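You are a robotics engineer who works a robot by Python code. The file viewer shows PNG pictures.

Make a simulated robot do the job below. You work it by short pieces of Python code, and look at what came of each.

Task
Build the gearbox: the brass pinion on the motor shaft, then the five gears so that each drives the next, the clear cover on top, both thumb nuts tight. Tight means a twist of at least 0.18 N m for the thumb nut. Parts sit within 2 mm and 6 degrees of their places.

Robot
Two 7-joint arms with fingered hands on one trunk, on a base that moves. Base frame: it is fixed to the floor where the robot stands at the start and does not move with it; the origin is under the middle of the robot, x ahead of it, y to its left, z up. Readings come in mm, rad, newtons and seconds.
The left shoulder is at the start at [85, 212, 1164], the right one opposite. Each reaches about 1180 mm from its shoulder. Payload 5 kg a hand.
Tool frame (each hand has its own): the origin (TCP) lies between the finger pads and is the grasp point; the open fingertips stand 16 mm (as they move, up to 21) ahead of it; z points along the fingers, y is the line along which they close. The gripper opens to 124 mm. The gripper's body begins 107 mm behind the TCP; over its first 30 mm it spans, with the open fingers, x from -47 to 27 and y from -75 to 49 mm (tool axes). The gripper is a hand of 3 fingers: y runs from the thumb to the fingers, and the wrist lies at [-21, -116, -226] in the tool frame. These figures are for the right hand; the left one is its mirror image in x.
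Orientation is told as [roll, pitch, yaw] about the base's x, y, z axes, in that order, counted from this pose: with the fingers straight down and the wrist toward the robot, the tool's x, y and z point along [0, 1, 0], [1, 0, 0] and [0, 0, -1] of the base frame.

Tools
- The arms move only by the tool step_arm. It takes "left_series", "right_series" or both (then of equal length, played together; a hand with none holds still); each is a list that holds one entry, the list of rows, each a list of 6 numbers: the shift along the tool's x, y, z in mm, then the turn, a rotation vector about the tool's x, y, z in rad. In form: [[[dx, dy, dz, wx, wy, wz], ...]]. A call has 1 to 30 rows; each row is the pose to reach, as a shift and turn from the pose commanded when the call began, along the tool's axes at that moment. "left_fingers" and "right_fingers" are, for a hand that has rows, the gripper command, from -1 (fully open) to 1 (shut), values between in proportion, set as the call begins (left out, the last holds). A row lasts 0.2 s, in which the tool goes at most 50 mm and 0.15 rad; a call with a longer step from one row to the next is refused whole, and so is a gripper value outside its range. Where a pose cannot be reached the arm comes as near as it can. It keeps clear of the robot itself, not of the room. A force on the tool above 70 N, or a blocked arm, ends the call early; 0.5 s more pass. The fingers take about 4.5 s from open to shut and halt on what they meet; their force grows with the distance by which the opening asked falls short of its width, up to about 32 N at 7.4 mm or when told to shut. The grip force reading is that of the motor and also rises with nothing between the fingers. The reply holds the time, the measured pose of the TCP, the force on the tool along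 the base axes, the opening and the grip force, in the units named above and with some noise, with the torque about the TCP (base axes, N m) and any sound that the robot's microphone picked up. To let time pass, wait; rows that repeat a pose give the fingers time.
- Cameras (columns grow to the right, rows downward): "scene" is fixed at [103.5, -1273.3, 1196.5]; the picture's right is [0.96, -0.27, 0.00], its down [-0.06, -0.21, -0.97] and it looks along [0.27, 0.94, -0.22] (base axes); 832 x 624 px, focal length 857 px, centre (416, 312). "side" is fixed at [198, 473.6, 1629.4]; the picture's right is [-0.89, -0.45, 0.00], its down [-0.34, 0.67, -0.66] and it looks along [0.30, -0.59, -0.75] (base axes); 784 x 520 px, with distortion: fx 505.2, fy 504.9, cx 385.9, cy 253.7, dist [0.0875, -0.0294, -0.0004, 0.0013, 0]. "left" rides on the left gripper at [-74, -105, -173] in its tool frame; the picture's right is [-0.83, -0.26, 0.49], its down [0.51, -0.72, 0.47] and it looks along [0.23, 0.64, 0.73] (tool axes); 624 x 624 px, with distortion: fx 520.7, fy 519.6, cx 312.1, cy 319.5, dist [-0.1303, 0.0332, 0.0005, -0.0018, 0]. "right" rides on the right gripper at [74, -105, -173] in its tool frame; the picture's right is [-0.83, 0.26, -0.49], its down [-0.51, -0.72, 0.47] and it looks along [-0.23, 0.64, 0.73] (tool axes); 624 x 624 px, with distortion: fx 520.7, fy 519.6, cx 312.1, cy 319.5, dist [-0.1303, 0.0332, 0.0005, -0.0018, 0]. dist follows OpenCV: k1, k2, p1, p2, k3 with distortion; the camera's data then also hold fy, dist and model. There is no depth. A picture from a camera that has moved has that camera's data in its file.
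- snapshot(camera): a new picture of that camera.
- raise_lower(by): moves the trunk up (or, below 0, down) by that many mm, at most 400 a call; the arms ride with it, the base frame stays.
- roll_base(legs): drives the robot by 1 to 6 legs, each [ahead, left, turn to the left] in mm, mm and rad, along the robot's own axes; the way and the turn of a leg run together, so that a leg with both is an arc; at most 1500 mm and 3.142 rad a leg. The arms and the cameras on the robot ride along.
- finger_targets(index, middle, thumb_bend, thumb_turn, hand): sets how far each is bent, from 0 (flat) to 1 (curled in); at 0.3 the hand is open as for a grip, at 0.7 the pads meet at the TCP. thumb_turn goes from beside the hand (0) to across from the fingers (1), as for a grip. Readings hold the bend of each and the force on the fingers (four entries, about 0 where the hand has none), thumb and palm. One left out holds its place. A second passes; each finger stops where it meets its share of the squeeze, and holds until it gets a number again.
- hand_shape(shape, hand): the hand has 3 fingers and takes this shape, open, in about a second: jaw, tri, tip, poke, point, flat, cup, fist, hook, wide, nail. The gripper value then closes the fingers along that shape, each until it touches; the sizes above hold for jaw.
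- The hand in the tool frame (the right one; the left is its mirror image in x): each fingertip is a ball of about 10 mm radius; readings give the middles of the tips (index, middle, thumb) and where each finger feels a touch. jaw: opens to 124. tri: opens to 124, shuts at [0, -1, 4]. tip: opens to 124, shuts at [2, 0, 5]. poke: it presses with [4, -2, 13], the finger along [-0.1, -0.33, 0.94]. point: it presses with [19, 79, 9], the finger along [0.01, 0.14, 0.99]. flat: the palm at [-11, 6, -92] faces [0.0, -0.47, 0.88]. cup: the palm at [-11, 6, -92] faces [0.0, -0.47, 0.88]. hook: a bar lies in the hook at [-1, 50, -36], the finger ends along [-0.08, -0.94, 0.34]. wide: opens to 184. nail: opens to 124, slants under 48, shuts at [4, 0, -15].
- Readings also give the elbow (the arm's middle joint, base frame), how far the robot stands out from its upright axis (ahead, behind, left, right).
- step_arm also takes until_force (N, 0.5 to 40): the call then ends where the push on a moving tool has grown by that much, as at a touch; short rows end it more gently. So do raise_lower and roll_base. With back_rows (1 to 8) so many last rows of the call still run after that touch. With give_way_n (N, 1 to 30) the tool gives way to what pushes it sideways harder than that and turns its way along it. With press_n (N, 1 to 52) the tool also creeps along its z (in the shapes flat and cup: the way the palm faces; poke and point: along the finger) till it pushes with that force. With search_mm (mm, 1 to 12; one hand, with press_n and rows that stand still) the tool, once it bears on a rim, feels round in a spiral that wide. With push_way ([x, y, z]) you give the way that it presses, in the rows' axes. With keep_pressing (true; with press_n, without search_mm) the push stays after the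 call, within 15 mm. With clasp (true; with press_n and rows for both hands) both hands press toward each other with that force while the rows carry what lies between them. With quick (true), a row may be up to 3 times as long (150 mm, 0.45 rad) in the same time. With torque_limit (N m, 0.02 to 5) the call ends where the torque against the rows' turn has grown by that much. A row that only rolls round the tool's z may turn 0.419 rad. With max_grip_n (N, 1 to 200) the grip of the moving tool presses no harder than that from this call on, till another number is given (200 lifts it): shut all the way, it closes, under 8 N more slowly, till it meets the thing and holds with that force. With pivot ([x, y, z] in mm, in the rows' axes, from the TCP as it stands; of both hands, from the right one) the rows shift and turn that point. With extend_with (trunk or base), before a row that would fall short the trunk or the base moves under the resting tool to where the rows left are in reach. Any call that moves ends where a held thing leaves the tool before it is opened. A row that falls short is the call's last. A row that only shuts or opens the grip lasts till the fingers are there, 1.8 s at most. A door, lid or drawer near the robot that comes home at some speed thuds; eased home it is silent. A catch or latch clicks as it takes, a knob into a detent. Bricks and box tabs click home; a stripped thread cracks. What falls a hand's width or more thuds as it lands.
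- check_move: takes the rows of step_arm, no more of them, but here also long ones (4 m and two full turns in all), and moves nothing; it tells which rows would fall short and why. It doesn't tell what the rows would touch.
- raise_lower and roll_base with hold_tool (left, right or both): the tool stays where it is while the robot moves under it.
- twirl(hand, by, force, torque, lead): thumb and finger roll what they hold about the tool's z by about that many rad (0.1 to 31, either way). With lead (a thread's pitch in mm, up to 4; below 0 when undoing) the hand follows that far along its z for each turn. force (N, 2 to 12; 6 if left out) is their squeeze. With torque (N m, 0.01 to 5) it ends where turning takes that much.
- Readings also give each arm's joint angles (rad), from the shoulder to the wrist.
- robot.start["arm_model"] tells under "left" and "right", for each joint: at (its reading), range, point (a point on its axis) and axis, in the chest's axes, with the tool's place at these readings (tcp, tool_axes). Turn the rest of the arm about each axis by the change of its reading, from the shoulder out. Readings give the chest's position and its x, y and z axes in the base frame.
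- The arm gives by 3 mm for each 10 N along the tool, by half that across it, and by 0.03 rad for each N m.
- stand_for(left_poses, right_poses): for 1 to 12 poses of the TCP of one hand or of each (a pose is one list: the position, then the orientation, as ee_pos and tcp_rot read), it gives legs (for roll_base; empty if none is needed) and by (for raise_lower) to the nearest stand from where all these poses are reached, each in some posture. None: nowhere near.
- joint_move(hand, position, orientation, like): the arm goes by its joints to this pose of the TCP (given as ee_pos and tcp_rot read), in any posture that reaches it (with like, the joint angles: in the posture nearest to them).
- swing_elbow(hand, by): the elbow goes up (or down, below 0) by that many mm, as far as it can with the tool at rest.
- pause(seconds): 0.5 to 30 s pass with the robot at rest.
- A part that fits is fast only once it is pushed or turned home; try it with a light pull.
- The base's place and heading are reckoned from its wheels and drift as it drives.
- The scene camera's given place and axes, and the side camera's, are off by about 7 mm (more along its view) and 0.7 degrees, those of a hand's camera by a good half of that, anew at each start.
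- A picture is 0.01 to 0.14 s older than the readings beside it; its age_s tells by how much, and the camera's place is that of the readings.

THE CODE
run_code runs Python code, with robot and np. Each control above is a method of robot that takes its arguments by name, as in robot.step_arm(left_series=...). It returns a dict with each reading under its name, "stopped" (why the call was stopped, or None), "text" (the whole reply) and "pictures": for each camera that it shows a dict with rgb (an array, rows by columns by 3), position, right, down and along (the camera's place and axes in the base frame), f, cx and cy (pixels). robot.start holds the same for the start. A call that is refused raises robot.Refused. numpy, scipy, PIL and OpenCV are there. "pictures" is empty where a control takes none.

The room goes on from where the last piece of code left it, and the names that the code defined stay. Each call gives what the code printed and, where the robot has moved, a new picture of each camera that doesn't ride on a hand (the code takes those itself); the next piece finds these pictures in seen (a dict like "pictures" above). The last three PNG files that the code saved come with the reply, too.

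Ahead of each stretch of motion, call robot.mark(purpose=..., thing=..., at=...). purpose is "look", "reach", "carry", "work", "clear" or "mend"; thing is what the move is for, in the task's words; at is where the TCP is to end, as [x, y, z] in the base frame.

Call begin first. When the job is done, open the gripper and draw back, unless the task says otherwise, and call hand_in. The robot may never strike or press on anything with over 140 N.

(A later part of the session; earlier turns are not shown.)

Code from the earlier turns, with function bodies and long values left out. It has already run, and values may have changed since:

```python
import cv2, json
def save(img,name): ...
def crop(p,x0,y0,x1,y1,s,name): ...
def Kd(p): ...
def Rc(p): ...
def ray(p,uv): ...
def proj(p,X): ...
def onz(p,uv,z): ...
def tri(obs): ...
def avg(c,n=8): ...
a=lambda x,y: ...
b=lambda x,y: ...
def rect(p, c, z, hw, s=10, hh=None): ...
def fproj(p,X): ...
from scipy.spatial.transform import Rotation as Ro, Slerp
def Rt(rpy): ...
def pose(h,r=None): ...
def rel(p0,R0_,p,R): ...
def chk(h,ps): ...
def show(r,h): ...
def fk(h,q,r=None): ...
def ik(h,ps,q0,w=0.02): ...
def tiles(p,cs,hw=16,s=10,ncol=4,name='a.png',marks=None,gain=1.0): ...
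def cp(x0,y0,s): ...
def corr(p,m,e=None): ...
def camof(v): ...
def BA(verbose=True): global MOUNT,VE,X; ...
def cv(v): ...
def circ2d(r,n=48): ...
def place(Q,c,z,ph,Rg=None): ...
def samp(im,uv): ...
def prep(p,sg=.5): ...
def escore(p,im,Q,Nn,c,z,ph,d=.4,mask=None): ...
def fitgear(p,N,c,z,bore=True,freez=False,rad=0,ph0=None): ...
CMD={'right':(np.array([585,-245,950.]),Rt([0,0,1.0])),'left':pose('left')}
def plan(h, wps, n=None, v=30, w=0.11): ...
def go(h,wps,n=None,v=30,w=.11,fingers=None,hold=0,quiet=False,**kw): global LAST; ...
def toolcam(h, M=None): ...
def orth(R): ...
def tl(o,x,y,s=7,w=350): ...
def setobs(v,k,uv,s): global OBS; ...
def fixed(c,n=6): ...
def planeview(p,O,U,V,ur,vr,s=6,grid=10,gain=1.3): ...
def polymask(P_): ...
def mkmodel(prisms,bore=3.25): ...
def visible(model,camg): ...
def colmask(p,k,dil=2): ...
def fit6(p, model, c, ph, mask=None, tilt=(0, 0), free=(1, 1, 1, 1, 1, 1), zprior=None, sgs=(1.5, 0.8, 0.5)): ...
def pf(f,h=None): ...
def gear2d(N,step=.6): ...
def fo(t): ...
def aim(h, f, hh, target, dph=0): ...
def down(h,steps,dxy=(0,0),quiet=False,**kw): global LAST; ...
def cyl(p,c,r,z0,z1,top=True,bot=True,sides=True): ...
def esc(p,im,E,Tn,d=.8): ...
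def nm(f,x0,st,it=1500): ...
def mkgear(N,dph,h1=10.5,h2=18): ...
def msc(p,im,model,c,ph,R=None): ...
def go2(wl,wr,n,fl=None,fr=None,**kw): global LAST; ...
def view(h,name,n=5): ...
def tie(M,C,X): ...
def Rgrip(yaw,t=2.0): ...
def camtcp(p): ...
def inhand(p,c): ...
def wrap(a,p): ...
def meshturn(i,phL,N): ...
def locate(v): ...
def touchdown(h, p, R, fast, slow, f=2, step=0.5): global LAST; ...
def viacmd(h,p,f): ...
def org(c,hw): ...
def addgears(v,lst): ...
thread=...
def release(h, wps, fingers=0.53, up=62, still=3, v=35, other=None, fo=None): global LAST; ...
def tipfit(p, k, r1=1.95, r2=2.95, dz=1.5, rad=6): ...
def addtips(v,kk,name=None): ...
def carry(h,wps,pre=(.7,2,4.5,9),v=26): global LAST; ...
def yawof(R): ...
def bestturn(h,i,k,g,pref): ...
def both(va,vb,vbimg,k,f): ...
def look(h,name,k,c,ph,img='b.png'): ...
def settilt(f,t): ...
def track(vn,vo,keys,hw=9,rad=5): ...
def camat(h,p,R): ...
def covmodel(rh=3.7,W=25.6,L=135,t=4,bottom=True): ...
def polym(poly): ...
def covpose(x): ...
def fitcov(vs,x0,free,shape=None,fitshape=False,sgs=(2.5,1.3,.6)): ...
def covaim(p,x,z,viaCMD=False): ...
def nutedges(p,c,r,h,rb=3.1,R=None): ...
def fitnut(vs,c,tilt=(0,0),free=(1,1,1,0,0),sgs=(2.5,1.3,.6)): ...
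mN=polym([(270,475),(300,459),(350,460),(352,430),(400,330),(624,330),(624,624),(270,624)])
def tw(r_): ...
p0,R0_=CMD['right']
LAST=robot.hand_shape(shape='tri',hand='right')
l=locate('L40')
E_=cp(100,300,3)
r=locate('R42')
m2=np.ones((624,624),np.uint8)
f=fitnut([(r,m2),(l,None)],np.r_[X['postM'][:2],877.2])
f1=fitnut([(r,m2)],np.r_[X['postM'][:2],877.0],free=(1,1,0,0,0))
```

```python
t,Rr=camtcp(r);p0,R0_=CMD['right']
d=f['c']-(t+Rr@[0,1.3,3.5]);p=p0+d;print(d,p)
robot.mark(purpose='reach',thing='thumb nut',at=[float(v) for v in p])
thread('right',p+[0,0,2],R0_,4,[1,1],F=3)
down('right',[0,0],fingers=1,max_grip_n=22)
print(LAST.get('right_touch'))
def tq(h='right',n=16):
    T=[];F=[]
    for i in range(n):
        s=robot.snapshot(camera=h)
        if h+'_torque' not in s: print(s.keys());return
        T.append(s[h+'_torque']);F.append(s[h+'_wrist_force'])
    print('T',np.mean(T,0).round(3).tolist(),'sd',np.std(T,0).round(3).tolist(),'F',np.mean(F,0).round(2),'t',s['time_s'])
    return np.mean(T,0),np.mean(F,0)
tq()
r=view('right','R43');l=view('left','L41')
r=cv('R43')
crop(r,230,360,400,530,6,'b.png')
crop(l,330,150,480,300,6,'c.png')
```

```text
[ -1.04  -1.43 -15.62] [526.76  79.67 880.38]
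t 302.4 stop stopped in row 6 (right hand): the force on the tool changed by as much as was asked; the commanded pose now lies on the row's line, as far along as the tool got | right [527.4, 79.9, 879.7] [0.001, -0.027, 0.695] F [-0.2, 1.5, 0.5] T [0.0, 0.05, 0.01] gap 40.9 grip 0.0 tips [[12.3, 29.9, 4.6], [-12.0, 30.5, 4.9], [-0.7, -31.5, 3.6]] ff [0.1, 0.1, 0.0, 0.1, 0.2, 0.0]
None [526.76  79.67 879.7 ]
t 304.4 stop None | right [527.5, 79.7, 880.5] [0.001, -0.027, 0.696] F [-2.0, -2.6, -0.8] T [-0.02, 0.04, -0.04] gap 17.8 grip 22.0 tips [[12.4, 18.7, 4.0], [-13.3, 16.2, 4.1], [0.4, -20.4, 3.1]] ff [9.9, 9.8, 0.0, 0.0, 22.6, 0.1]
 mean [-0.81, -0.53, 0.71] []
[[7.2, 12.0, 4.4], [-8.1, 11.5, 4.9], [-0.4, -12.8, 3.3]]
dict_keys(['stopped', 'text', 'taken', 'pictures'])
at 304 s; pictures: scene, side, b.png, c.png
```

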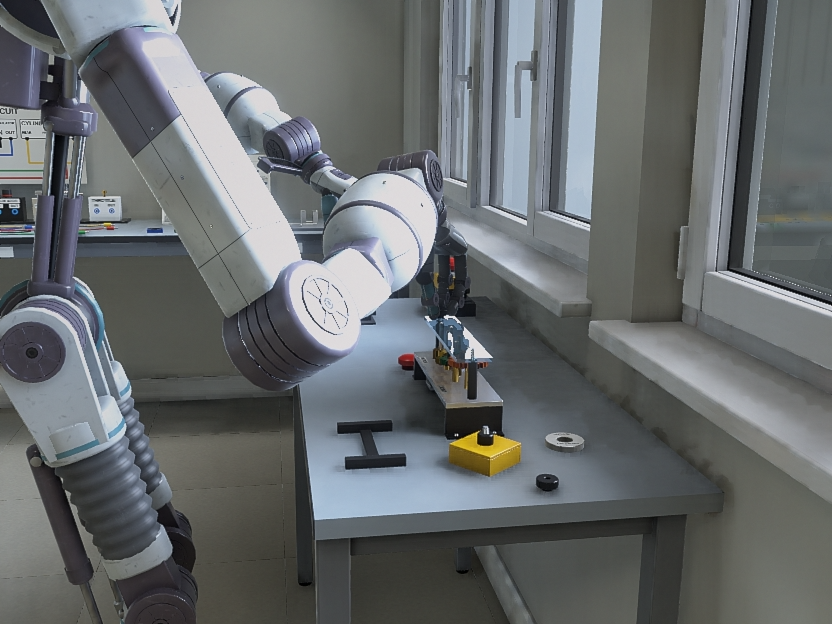

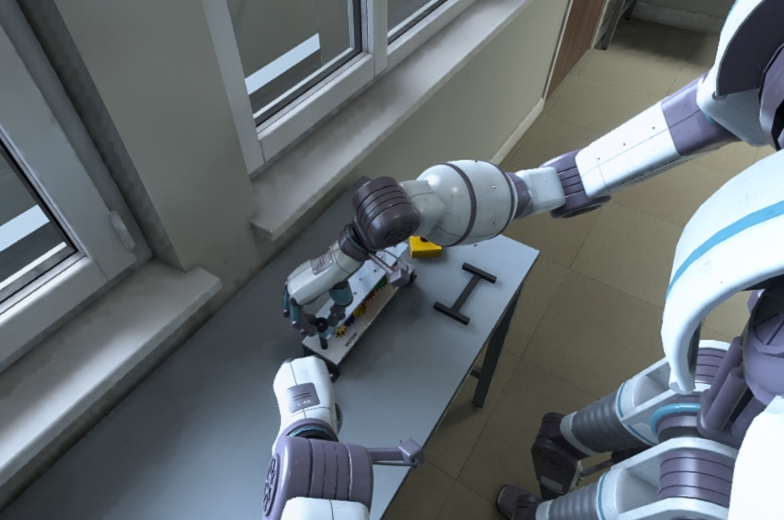

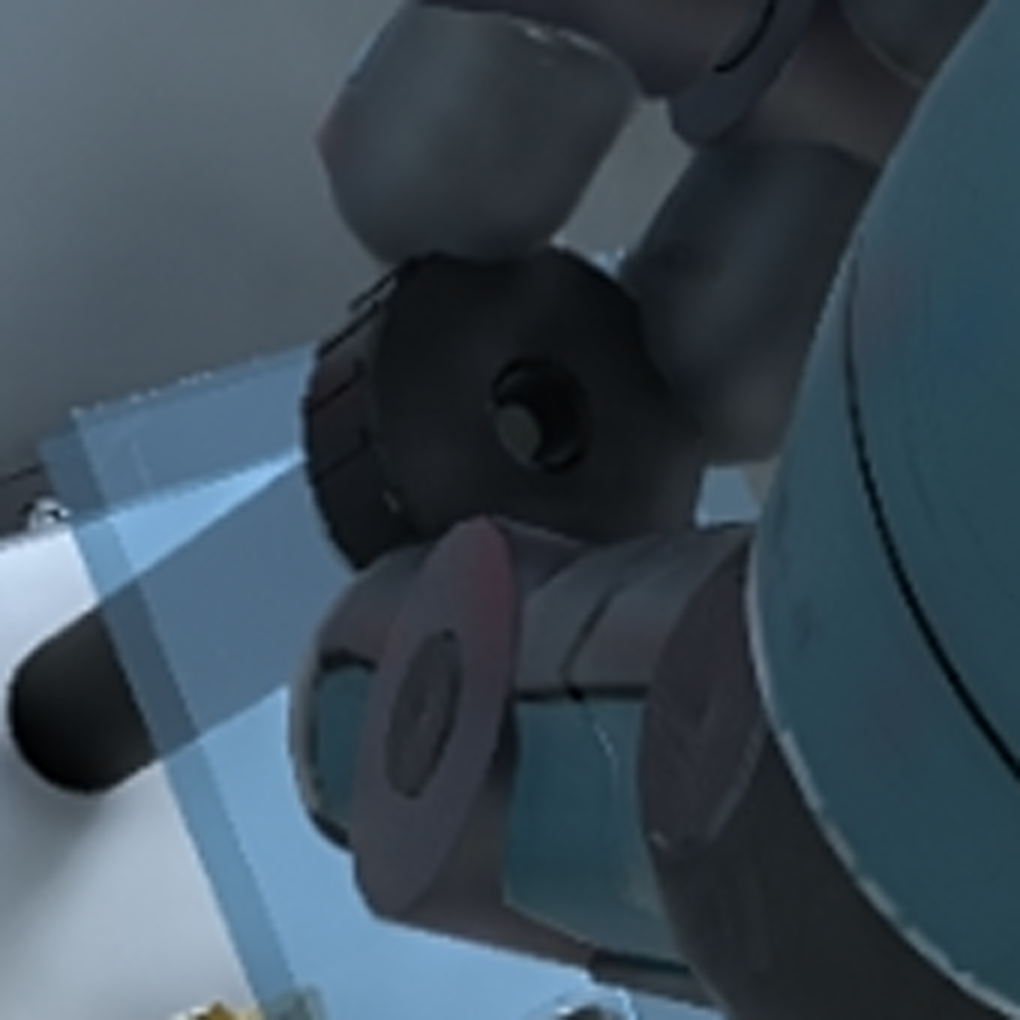

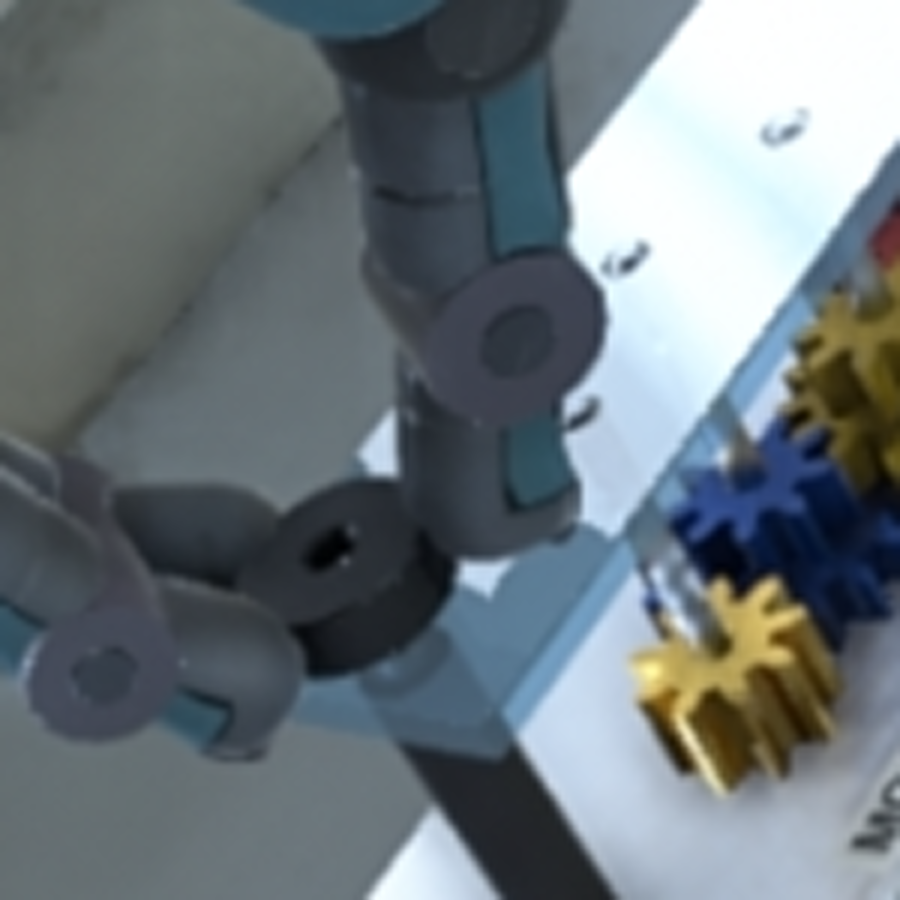

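```python
def tq(h='right',n=4):
    global LAST
    T=[LAST[h+'_torque']];F=[]
    for i in range(n):
        LAST=robot.pause(seconds=.5);T.append(LAST[h+'_torque']);F.append(LAST[h+'_mean force'])
    print('Tz',[t_[2] for t_ in T],'mean',np.mean(T,0).round(3).tolist(),'F',np.mean(F,0).round(2));show(LAST,h)
    return np.mean(T,0)
def twist(h,ang,step=.03,lim=.26,c=(-.3,1.,4.)):
    global LAST
    p0,R0_=CMD[h];cc=p0+R0_@c;y0=pose(h)[1]
    def at(a): E=Ro.from_rotvec([0,0,-a]).as_matrix();return cc+E@(p0-cc),E@R0_
    A=np.arange(step,ang+1e-6,step);rows=[rel(p0,R0_,*at(a)) for a in A]
    t=robot.check_move(**{h+'_series':[rows]})['text']
    if 'every row is in reach' not in t: raise RuntimeError(t)
    LAST=robot.step_arm(**{h+'_series':[rows]},torque_limit=lim)
    a=-Ro.from_matrix(pose(h)[1]@y0.T).as_rotvec()[2];CMD[h]=at(a if LAST['stopped'] else A[-1]);print('turned',a);tw(LAST);print(LAST.get(h+'_touch'))
CMD['right']=(p,R0_)
robot.mark(purpose='work',thing='thumb nut',at=[float(v) for v in p])
twist('right',.6)
tq()
r=view('right','R44');l=view('left','L42')
r=cv('R44')
crop(r,230,360,400,530,6,'b.png')
crop(l,330,150,480,300,6,'c.png')
```

```text
turned 0.41109888778161063
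{'stopped': 'stopped in row 15 (right hand): the torque grew by the amount asked; the commanded pose is now the measured one', 'time_s': 309.1, 'stopped in row 15 (right hand)': 'the torque grew by the amount asked; the commanded pose is now the measured one'}
t 309.1 stop stopped in row 15 (right hand): the torque grew by the amount asked; the commanded pose is now the measured one | right [527.2, 79.2, 880.4] [-0.003, -0.023, 0.285] F [-0.1, -1.3, 0.0] T [0.0, 0.02, 0.28] gap 16.0 grip 21.4 tips [[13.2, 16.7, 3.8], [-12.0, 16.4, 4.2], [-1.6, -18.9, 2.9]] ff [15.5, 8.7, 0.0, 0.1, 20.9, 0.0]
["right joints allow a turn about the tool's z of: [1.571, -4.189]", 'stopped in row 15 (right hand): the torque grew by the amount asked; the commanded pose is now the measured one']
[[9.6, 12.6, 4.0], [-6.6, 11.1, 3.7], [-0.5, -12.1, 3.6]]
Tz [0.28, 0.33, 0.33, 0.32, 0.32] mean [0.002, 0.022, 0.316] F [-1.05 -1.63  0.2 ]
t 311.2 stop None | right [525.9, 78.2, 879.8] [-0.001, -0.023, 0.285] F [-0.7, -1.6, -0.6] T [0.02, 0.04, 0.32] gap 16.0 grip 22.4 tips [[13.2, 16.7, 3.8], [-13.0, 16.4, 4.0], [0.7, -20.5, 3.4]] ff [15.5, 8.9, 0.0, 0.0, 21.3, 0.0]
at 311 s; pictures: scene, side, b.png, c.png
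```

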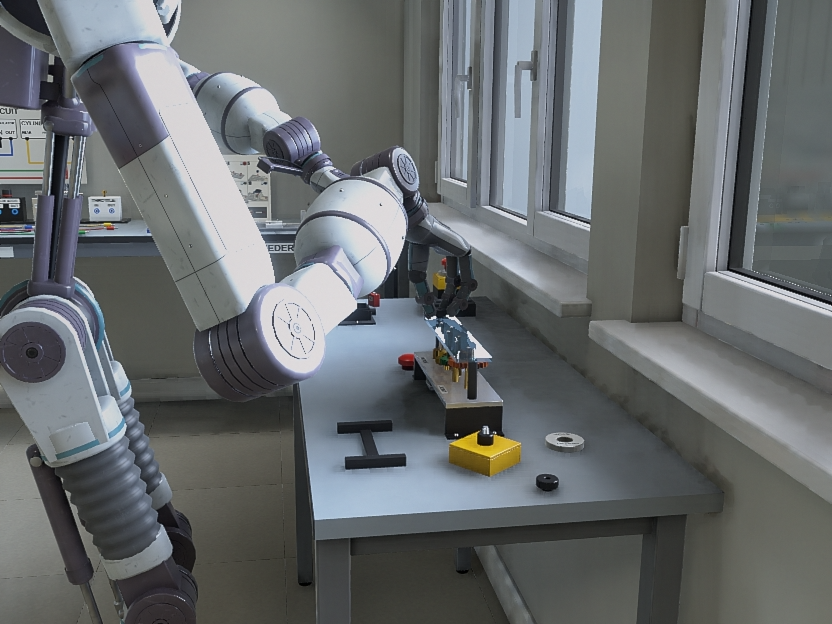

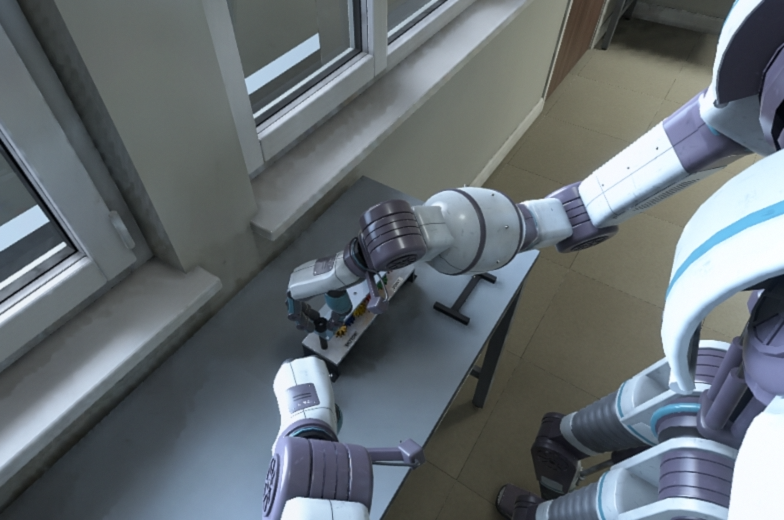

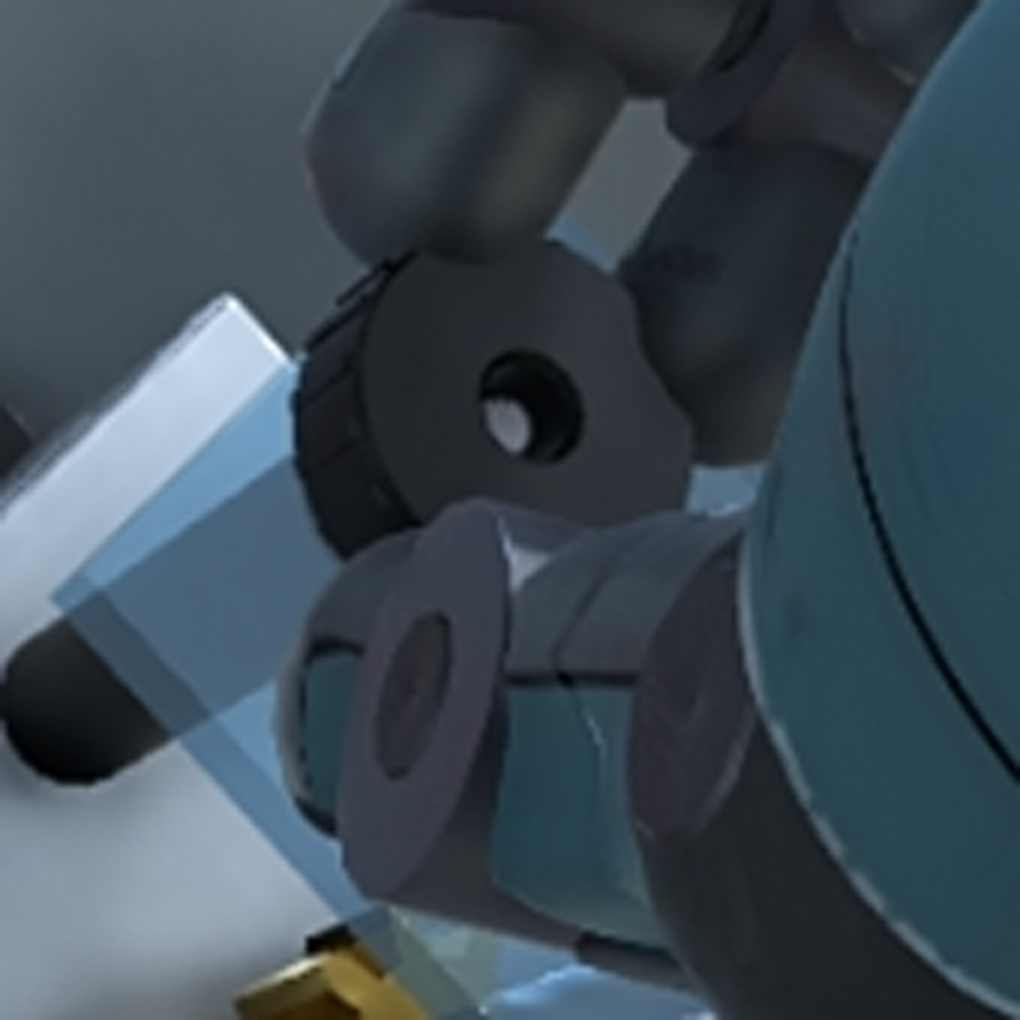

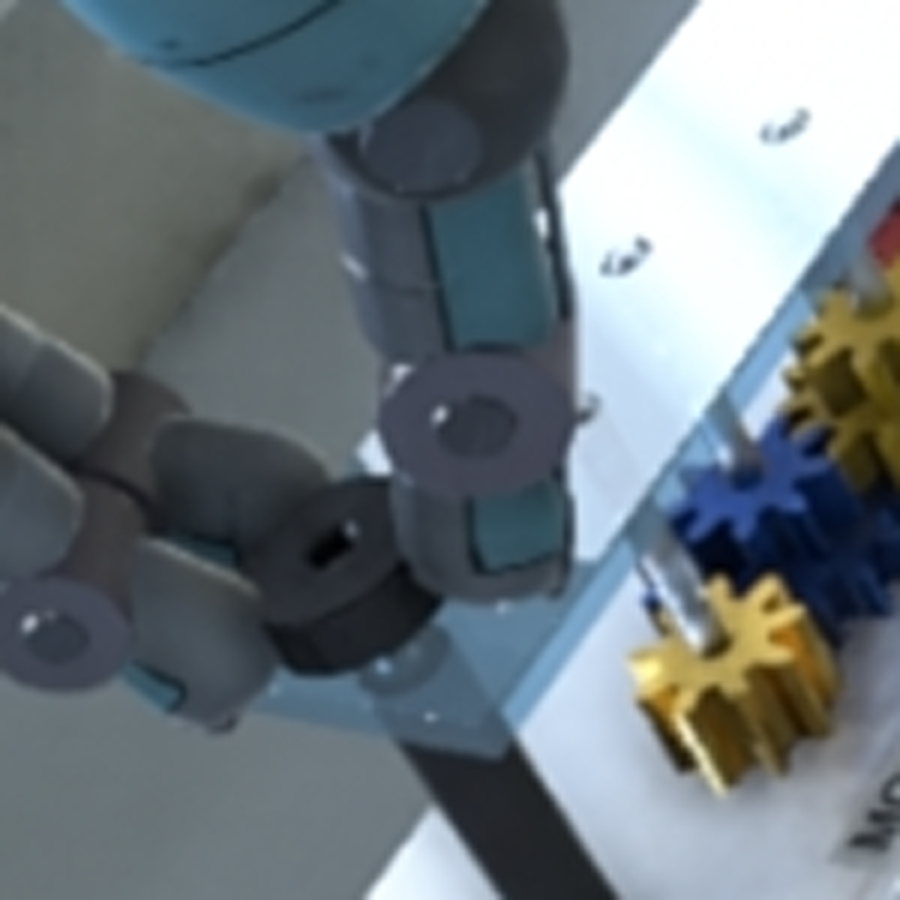

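```python
CMD['right']=(np.array([526.6,78.7,880.2]),pose('right')[1]);p0,R0_=CMD['right']
robot.mark(purpose='clear',thing='thumb nut',at=[526.6,78.7,912.])
down('right',[0,0,-1,-5,-12,-14],fingers=0.3)
robot.mark(purpose='reach',thing='second thumb nut',at=[523.9,-378.6,767.8])
LAST=robot.hand_shape(shape='tip',hand='right')
wps=[(np.array([524.,-200,930]),Rgrip(32,1.5)),(np.array([524.,-362,880]),Rgrip(45,1.5)),(np.array([524.,-378.6,797]),Rgrip(45,1.5))]
rows,end,Pp=plan('right',wps,None,36,.11);print(np.round(np.array([q if not isinstance(q,tuple) else q[0] for q in Pp])),len(rows))
print(robot.check_move(right_series=[rows])['text'])
```

```text
t 313.9 stop None | right [526.0, 79.1, 912.2] [0.0, -0.022, 0.276] F [0.2, 0.5, 0.3] T [-0.01, -0.06, -0.03] gap 43.3 grip 0.0 tips [[11.9, 30.8, 4.7], [-13.7, 31.5, 5.1], [-0.6, -33.0, 4.3]] ff [0.0, 0.1, 0.0, 0.0, 0.1, 0.0]
 mean None []
[[ 527.   79.  912.]
 [ 526.   67.  914.]
 [ 526.   51.  917.]
 [ 526.   32.  919.]
 [ 526.   10.  922.]
 [ 525.  -15.  924.]
 [ 525.  -42.  926.]
 [ 525.  -70.  928.]
 [ 524. -100.  929.]
 [ 524. -130.  930.]
 [ 524. -161.  930.]
 [ 524. -192.  930.]
 [ 524. -224.  929.]
 [ 524. -259.  924.]
 [ 524. -293.  916.]
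 [ 524. -323.  906.]
 [ 524. -345.  895.]
 [ 524. -360.  883.]
 [ 524. -366.  871.]
 [ 524. -372.  855.]
 [ 524. -375.  837.]
 [ 524. -377.  821.]
 [ 524. -378.  807.]
 [ 524. -379.  797.]] 23
every row is in reach
right fingertips at the last pose, as now bent (base frame): [[569.0, -327.0, 795.0], [527.0, -392.0, 849.0], [470.0, -428.0, 792.0]]
at 315 s; pictures: scene, side
```

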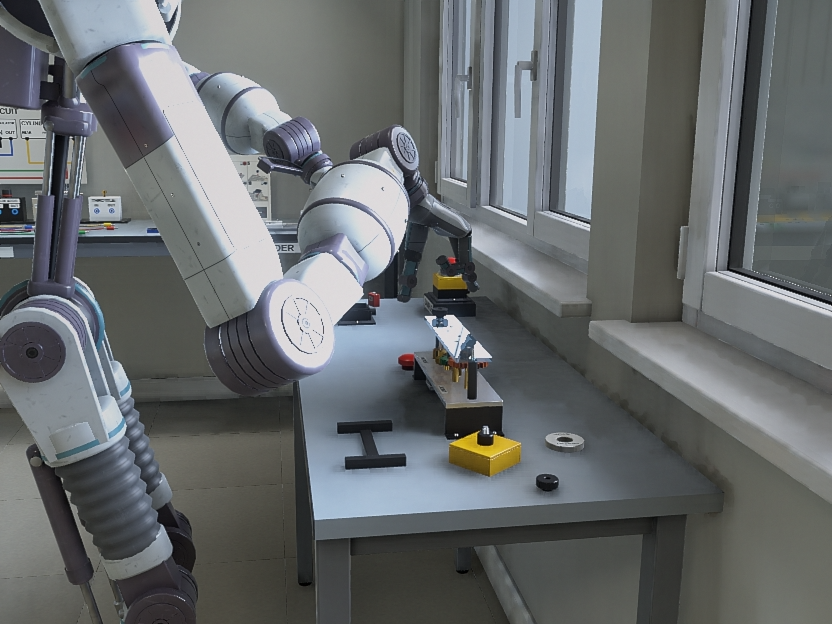

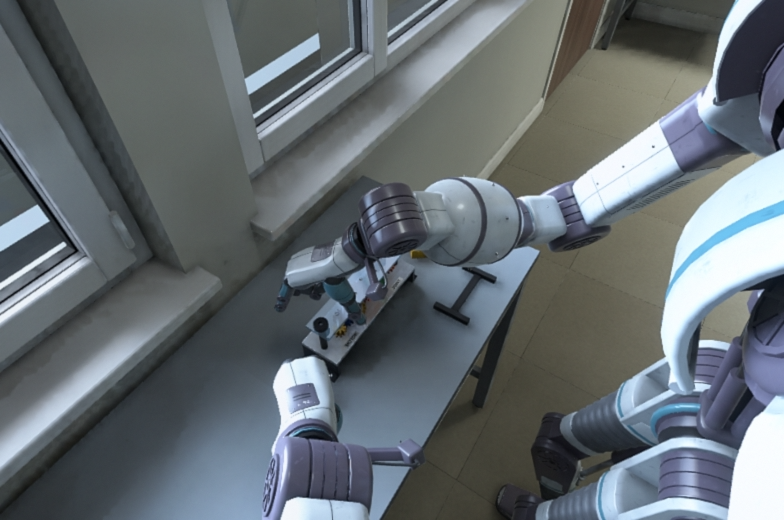

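```python
go('right',wps,v=36,fingers=0.33)
print(LAST['right_joint angles'],LAST['right_elbow'])
r=view('right','R45');l=view('left','L43')
track('L43','L33',['cNL','cNR','g0','postJ']);l=locate('L43');r=cv('R45')
crop(r,0,0,624,624,2,'a.png')
for k in ['nutA','cNR','cFR','postJ']: print(k,fproj(r,X[k]),fproj(l,X[k]))
tiles(l,[fproj(l,X['nutA'])[0]],40,10,1,'b.png')
```

```text
rows 23  t 319.8 stop None | right [520.8, -378.6, 796.6] [0.0, -0.027, 0.775] F [-0.8, -0.5, -0.2] T [0.0, -0.02, 0.0] gap 41.0 grip 0.1 tips [[0.9, 29.9, 4.9], [-13.1, -3.8, -56.1], [0.4, -31.9, 3.4]] ff [0.0, 0.0, 0.0, 0.0, 0.0, 0.0]
[0.169, 1.08, -0.429, 1.812, 1.314, -0.731, -0.527] [46.2, -626.1, 1134.6]
cNL [0.36 0.11] -0.995
cNR [0.26 0.25] -0.99
g0 [0.31 0.16] -0.947
postJ [-3.86  2.42] -0.443
locate L43 [ 0.22 -0.27  0.54 -0.1  -0.06 -0.05] res [-0.23 -0.01  0.16 -0.01 -0.04 -0.27]
nutA [[292.37 450.42]] [[592.62  42.94]]
cNR [[38.53 62.18]] [[597.87 107.89]]
cFR [[199.37  90.25]] [[521.72 114.59]]
postJ [[165.25 -84.29]] [[527.98  55.24]]
at 320 s; pictures: scene, side, a.png, b.png
```

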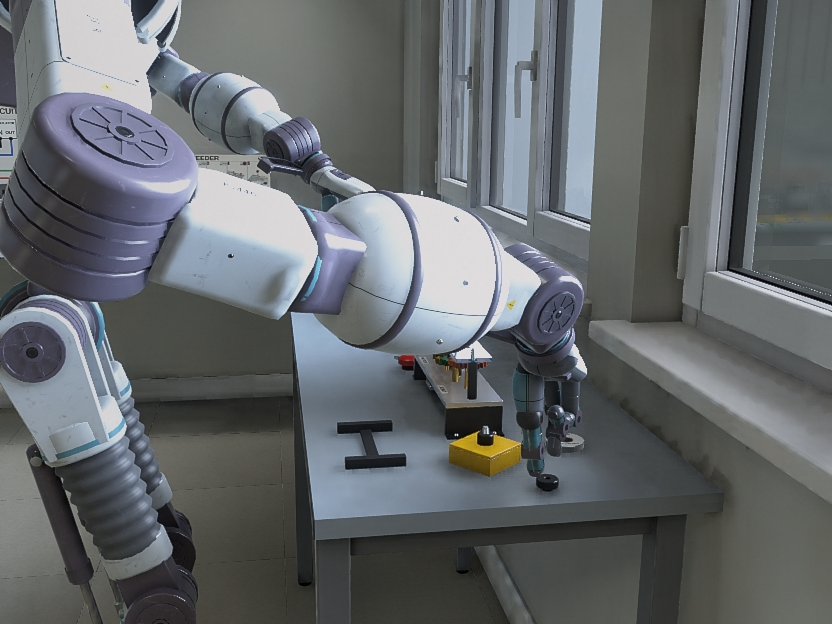

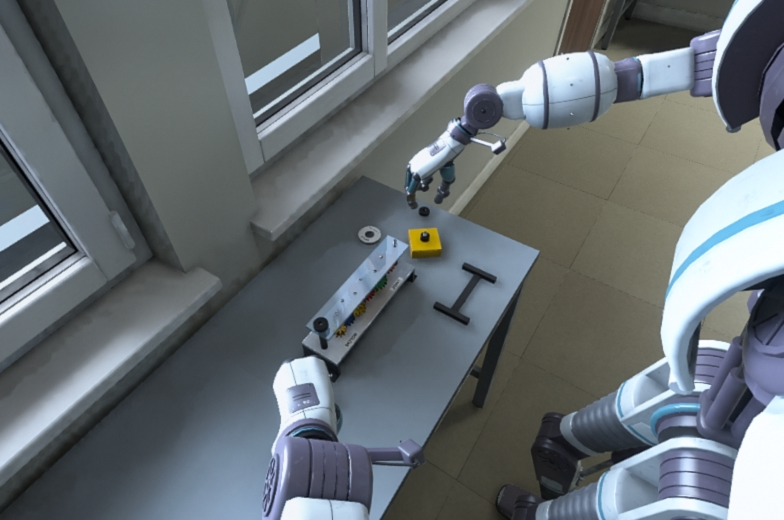

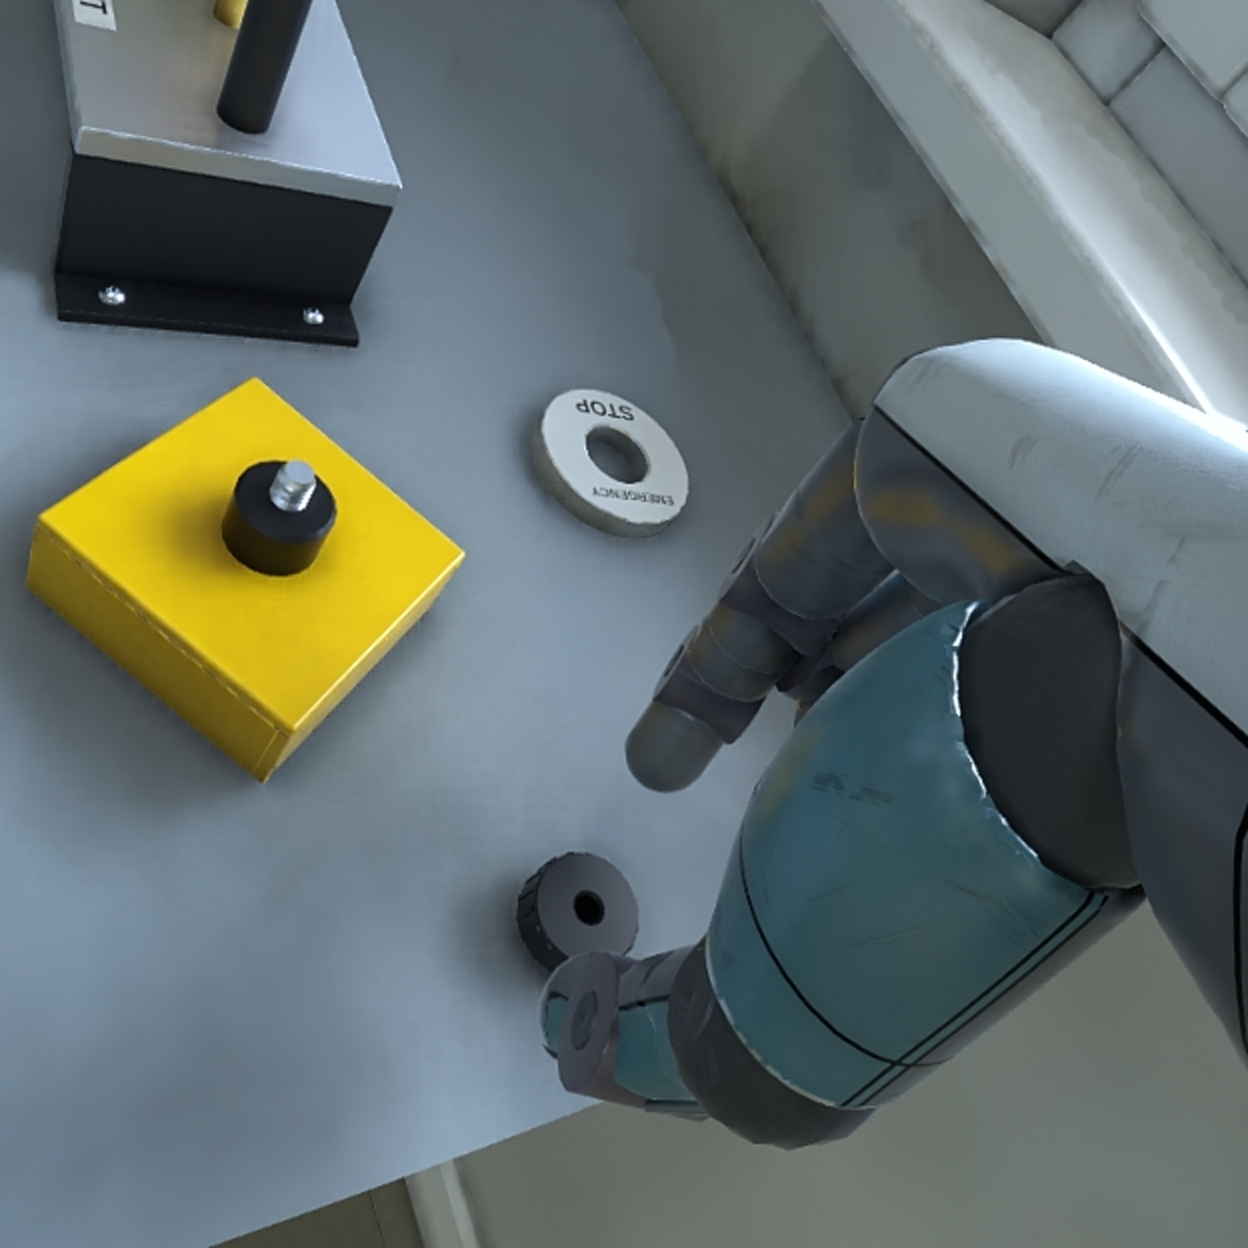

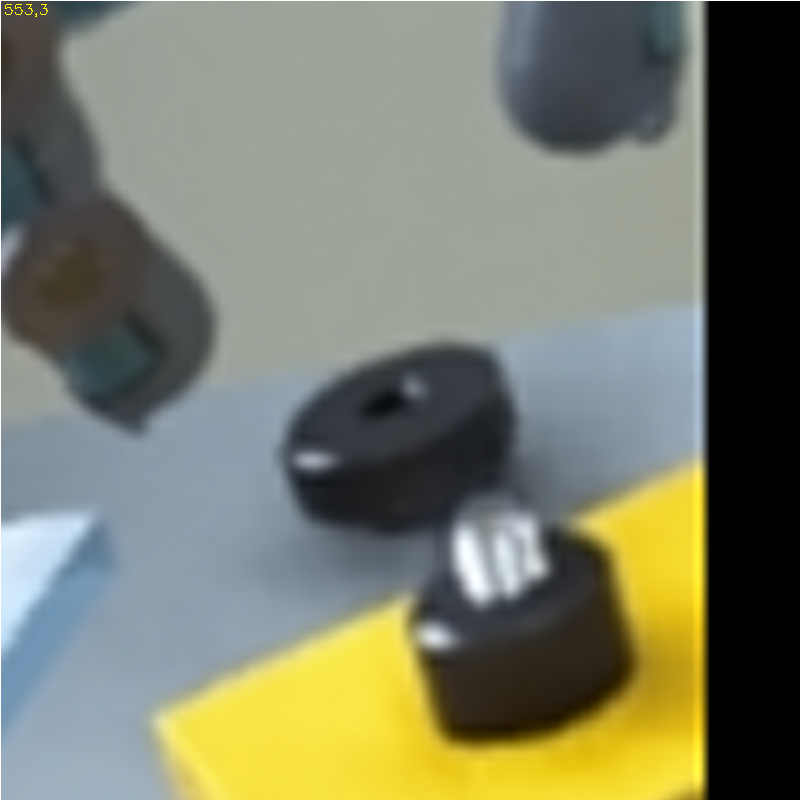

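```python
CMD['right']=(np.array([520.4,-378.6,796.9]),Rt([0.0,-0.027,0.776]))
setobs('R45','nutA',(589.5/2-.5,907/2-.5),.5);setobs('R45','cNR',(78.5/2-.5,127/2-.5),.8);setobs('R45','cFR',(401/2-.5,184/2-.5),.8);r=locate('R45')
m3=np.ones((624,624),np.uint8);cv2.fillPoly(m3,[(np.array([(530,990),(555,958),(595,944),(640,950),(700,935),(700,1100),(530,1100)])/2).astype(np.int32)],0)
f=fitnut([(r,m3)],np.r_[X['nutA'][:2],764.3],free=(1,1,0,0,0));pf(f,13.9);print('inhand',inhand(r,f['c']),camtcp(r)[0],CMD['right'][0])
f3=fitnut([(r,m3)],f['c']);pf(f3,13.9)
tiles(r,[fproj(r,f['c'])[0]],50,8,1,'a.png',marks=f['uv'],gain=1.8)
```

```text
locate R45 [-0.02  1.27 -0.37  0.02 -0.01 -0.07] res [-0.59 -0.55  0.25  0.45  0.23 -0.25]
c [ 523.79 -378.87  764.3 ] ph 0.0 tilt deg [0. 0.] sc 2.281 ('bottom', array([ 523.79, -378.87,  750.4 ]))
inhand [-2.82  1.14 32.98] [ 520.38 -378.36  797.24] [ 520.4 -378.6  796.9]
c [ 523.96 -378.83  764.02] ph 0.0 tilt deg [0. 0.] sc 2.281 ('bottom', array([ 523.96, -378.83,  750.12]))
at 320 s; pictures: a.png
```

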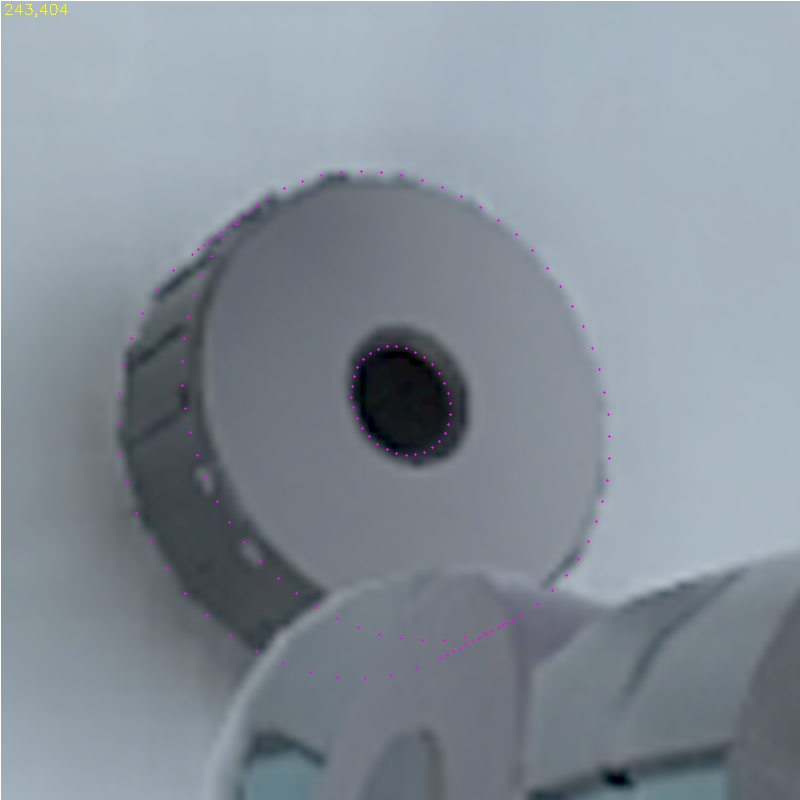

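```python
t,Rr=camtcp(r);p0,R0_=CMD['right']
d=f['c']-(t+Rr@[0.1,-.4,3.4]);p=p0+d;print(d,p)
robot.mark(purpose='reach',thing='second thumb nut',at=[float(v) for v in p])
thread('right',p+[0,0,2.5],R0_,6,[1.5,1],F=3.5)
if not LAST['stopped'] or pose('right')[0][2]<p[2]+1.5:
    down('right',[0,0],fingers=1,max_grip_n=10)
print(LAST.get('right_touch'))
r=view('right','R46');l=view('left','L44');r=cv('R46')
t,Rr=camtcp(r);f=fitnut([(r,mN)],t+Rr@[.1,-.4,3.5]);pf(f,13.9);print('inhand',inhand(r,f['c']))
tiles(r,[fproj(r,f['c'])[0]],60,7,1,'a.png',marks=f['uv'],gain=1.6)
tiles(cv('L44'),[fproj(cv('L43'),X['nutA'])[0]],40,10,1,'b.png')
```

```text
[  3.7   -0.38 -29.53] [ 524.1  -378.98  767.37]
t 321.8 stop None | right [523.8, -378.6, 767.4] [-0.001, -0.029, 0.772] F [0.7, -0.1, 0.4] T [-0.02, 0.01, 0.0] gap 41.0 grip 0.0 tips [[0.9, 29.9, 4.9], [-13.1, -3.8, -56.1], [0.4, -31.9, 3.4]] ff [0.0, 0.1, 0.0, 0.0, 0.2, 0.1]
None [ 524.1  -378.98  767.37]
t 323.5 stop None | right [523.7, -378.6, 767.6] [-0.001, -0.029, 0.772] F [0.6, 0.0, 1.2] T [-0.01, 0.03, -0.03] gap 20.0 grip 10.3 tips [[1.3, 18.2, 4.9], [-11.9, -5.5, -64.6], [0.1, -23.7, 4.3]] ff [9.7, 0.0, 0.0, 0.1, 11.3, 0.1]
 mean [-0.35, -0.18, 1.55] []
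[[1.1, 9.8, 4.7], None, [1.0, -16.8, 4.9]]
c [ 522.16 -380.42  764.71] ph 0.0 tilt deg [0. 0.] sc 1.676 ('bottom', array([ 522.16, -380.42,  750.81]))
inhand [-0.55 -1.49  3.67]
at 324 s; pictures: scene, side, a.png, b.png
```

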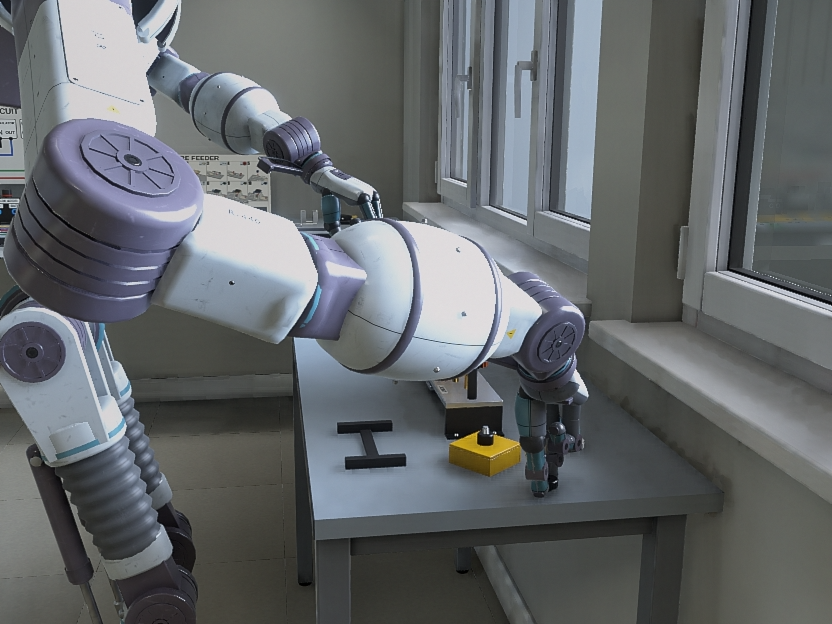

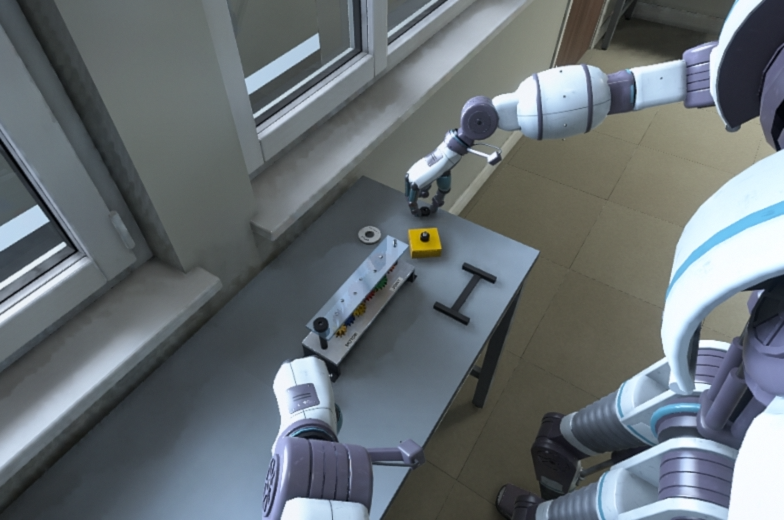

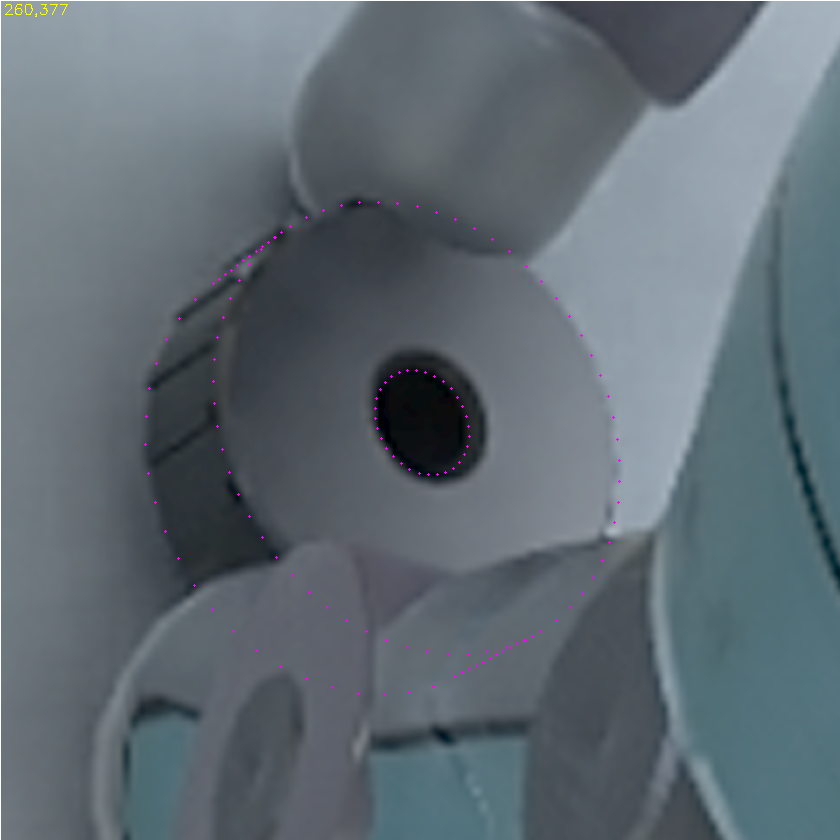

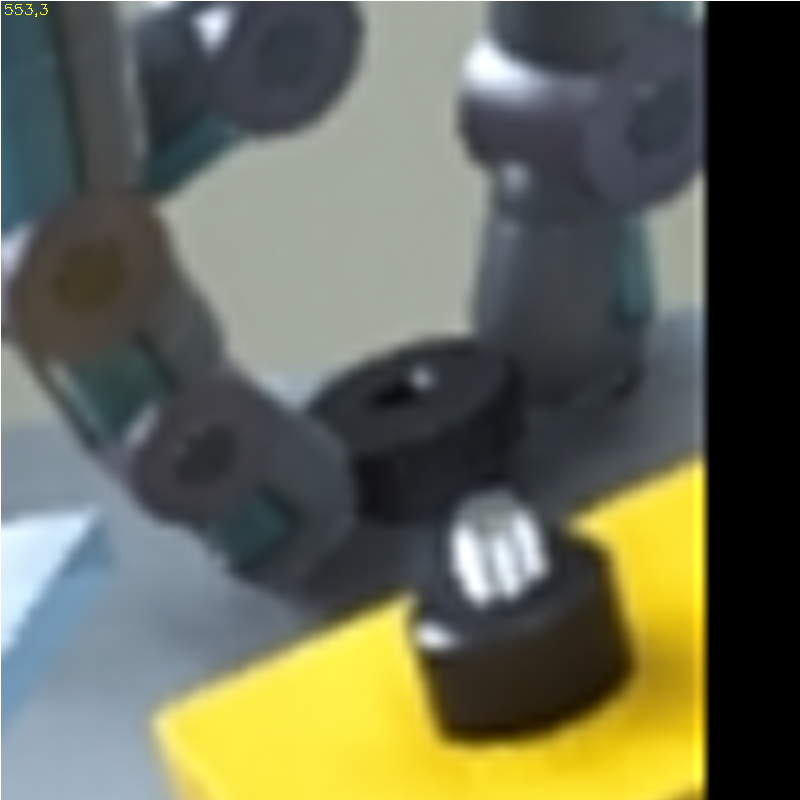

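```python
hN=inhand(r,f['c']);p0,R0_=CMD['right']
R1=Ro.from_rotvec([0,0,np.radians(11)]).as_matrix()@R0_
p=X['postJ']+[0,0,13.9+7.5]-R1@hN+[.3,0,0];print(p)
wps=[(np.array([522.,-368,850]),R0_),(np.array([510.,-275,912]),R1),(p+[1,-25,9],R1),(p,R1)]
CMD['right']=(p0+[0,0,9],R0_);rows,end,Pp=plan('right',wps,None,26,.11);CMD['right']=(p0,R0_);Pp=np.array(Pp);print(np.round(Pp).tolist())
assert (Pp[Pp[:,1]>-235,2]>=p[2]-.3).all()
robot.mark(purpose='carry',thing='second thumb nut',at=[float(p[0]),float(p[1]),884.5])
carry('right',wps)
print(LAST['right_joint angles'],LAST['right_elbow'],LAST.get('right_touch'))
r=view('right','R47');l=view('left','L45')
track('L45','L33',['cNL','cNR','g0']);l=locate('L45');r=cv('R47')
crop(r,0,0,624,624,2,'a.png')
ks=['s5','s4','s3','cNR']
tiles(r,[fproj(r,X[k])[0] for k in ks],24,8,2,'c.png',marks=np.array([fproj(r,X[k])[0] for k in ks]))
tiles(l,[fproj(l,X['postJ']+[0,0,8])[0]],40,10,1,'b.png',marks=fproj(l,X['postJ']))
```

```text
[ 501.78 -162.03  898.96]
[[524.0, -379.0, 776.0], [524.0, -379.0, 784.0], [524.0, -378.0, 795.0], [524.0, -377.0, 809.0], [523.0, -375.0, 823.0], [523.0, -371.0, 838.0], [522.0, -367.0, 853.0], [520.0, -357.0, 868.0], [518.0, -340.0, 884.0], [515.0, -318.0, 898.0], [512.0, -295.0, 908.0], [510.0, -274.0, 912.0], [508.0, -254.0, 912.0], [506.0, -233.0, 911.0], [504.0, -214.0, 910.0], [503.0, -197.0, 909.0], [503.0, -184.0, 908.0], [502.0, -174.0, 905.0], [502.0, -167.0, 901.0], [502.0, -162.0, 899.0]]
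t 328.6 stop None | right [501.4, -162.4, 898.0] [0.001, -0.025, 0.966] F [-0.8, -0.3, 0.2] T [0.0, 0.03, 0.01] gap 20.1 grip 9.9 tips [[1.3, 18.2, 4.9], [-11.9, -2.7, -70.9], [0.1, -23.7, 4.3]] ff [9.7, 0.1, 0.0, 0.0, 9.7, 0.0]
[0.417, 0.883, -0.592, 2.121, 1.012, -1.066, -0.192] [122.9, -570.2, 1071.9] [[1.3, 11.0, 4.8], None, [1.5, -15.5, 4.5]]
cNL [ 0.36 -0.08] -0.997
cNR [ 0.22 -0.03] -0.989
g0 [ 0.37 -0.01] -0.934
locate L45 [ 0.27 -0.22  0.55 -0.07 -0.08 -0.06] res [-0.14 -0.    0.26  0.08 -0.25 -0.35]
at 329 s; pictures: scene, side, a.png, c.png, b.png
```

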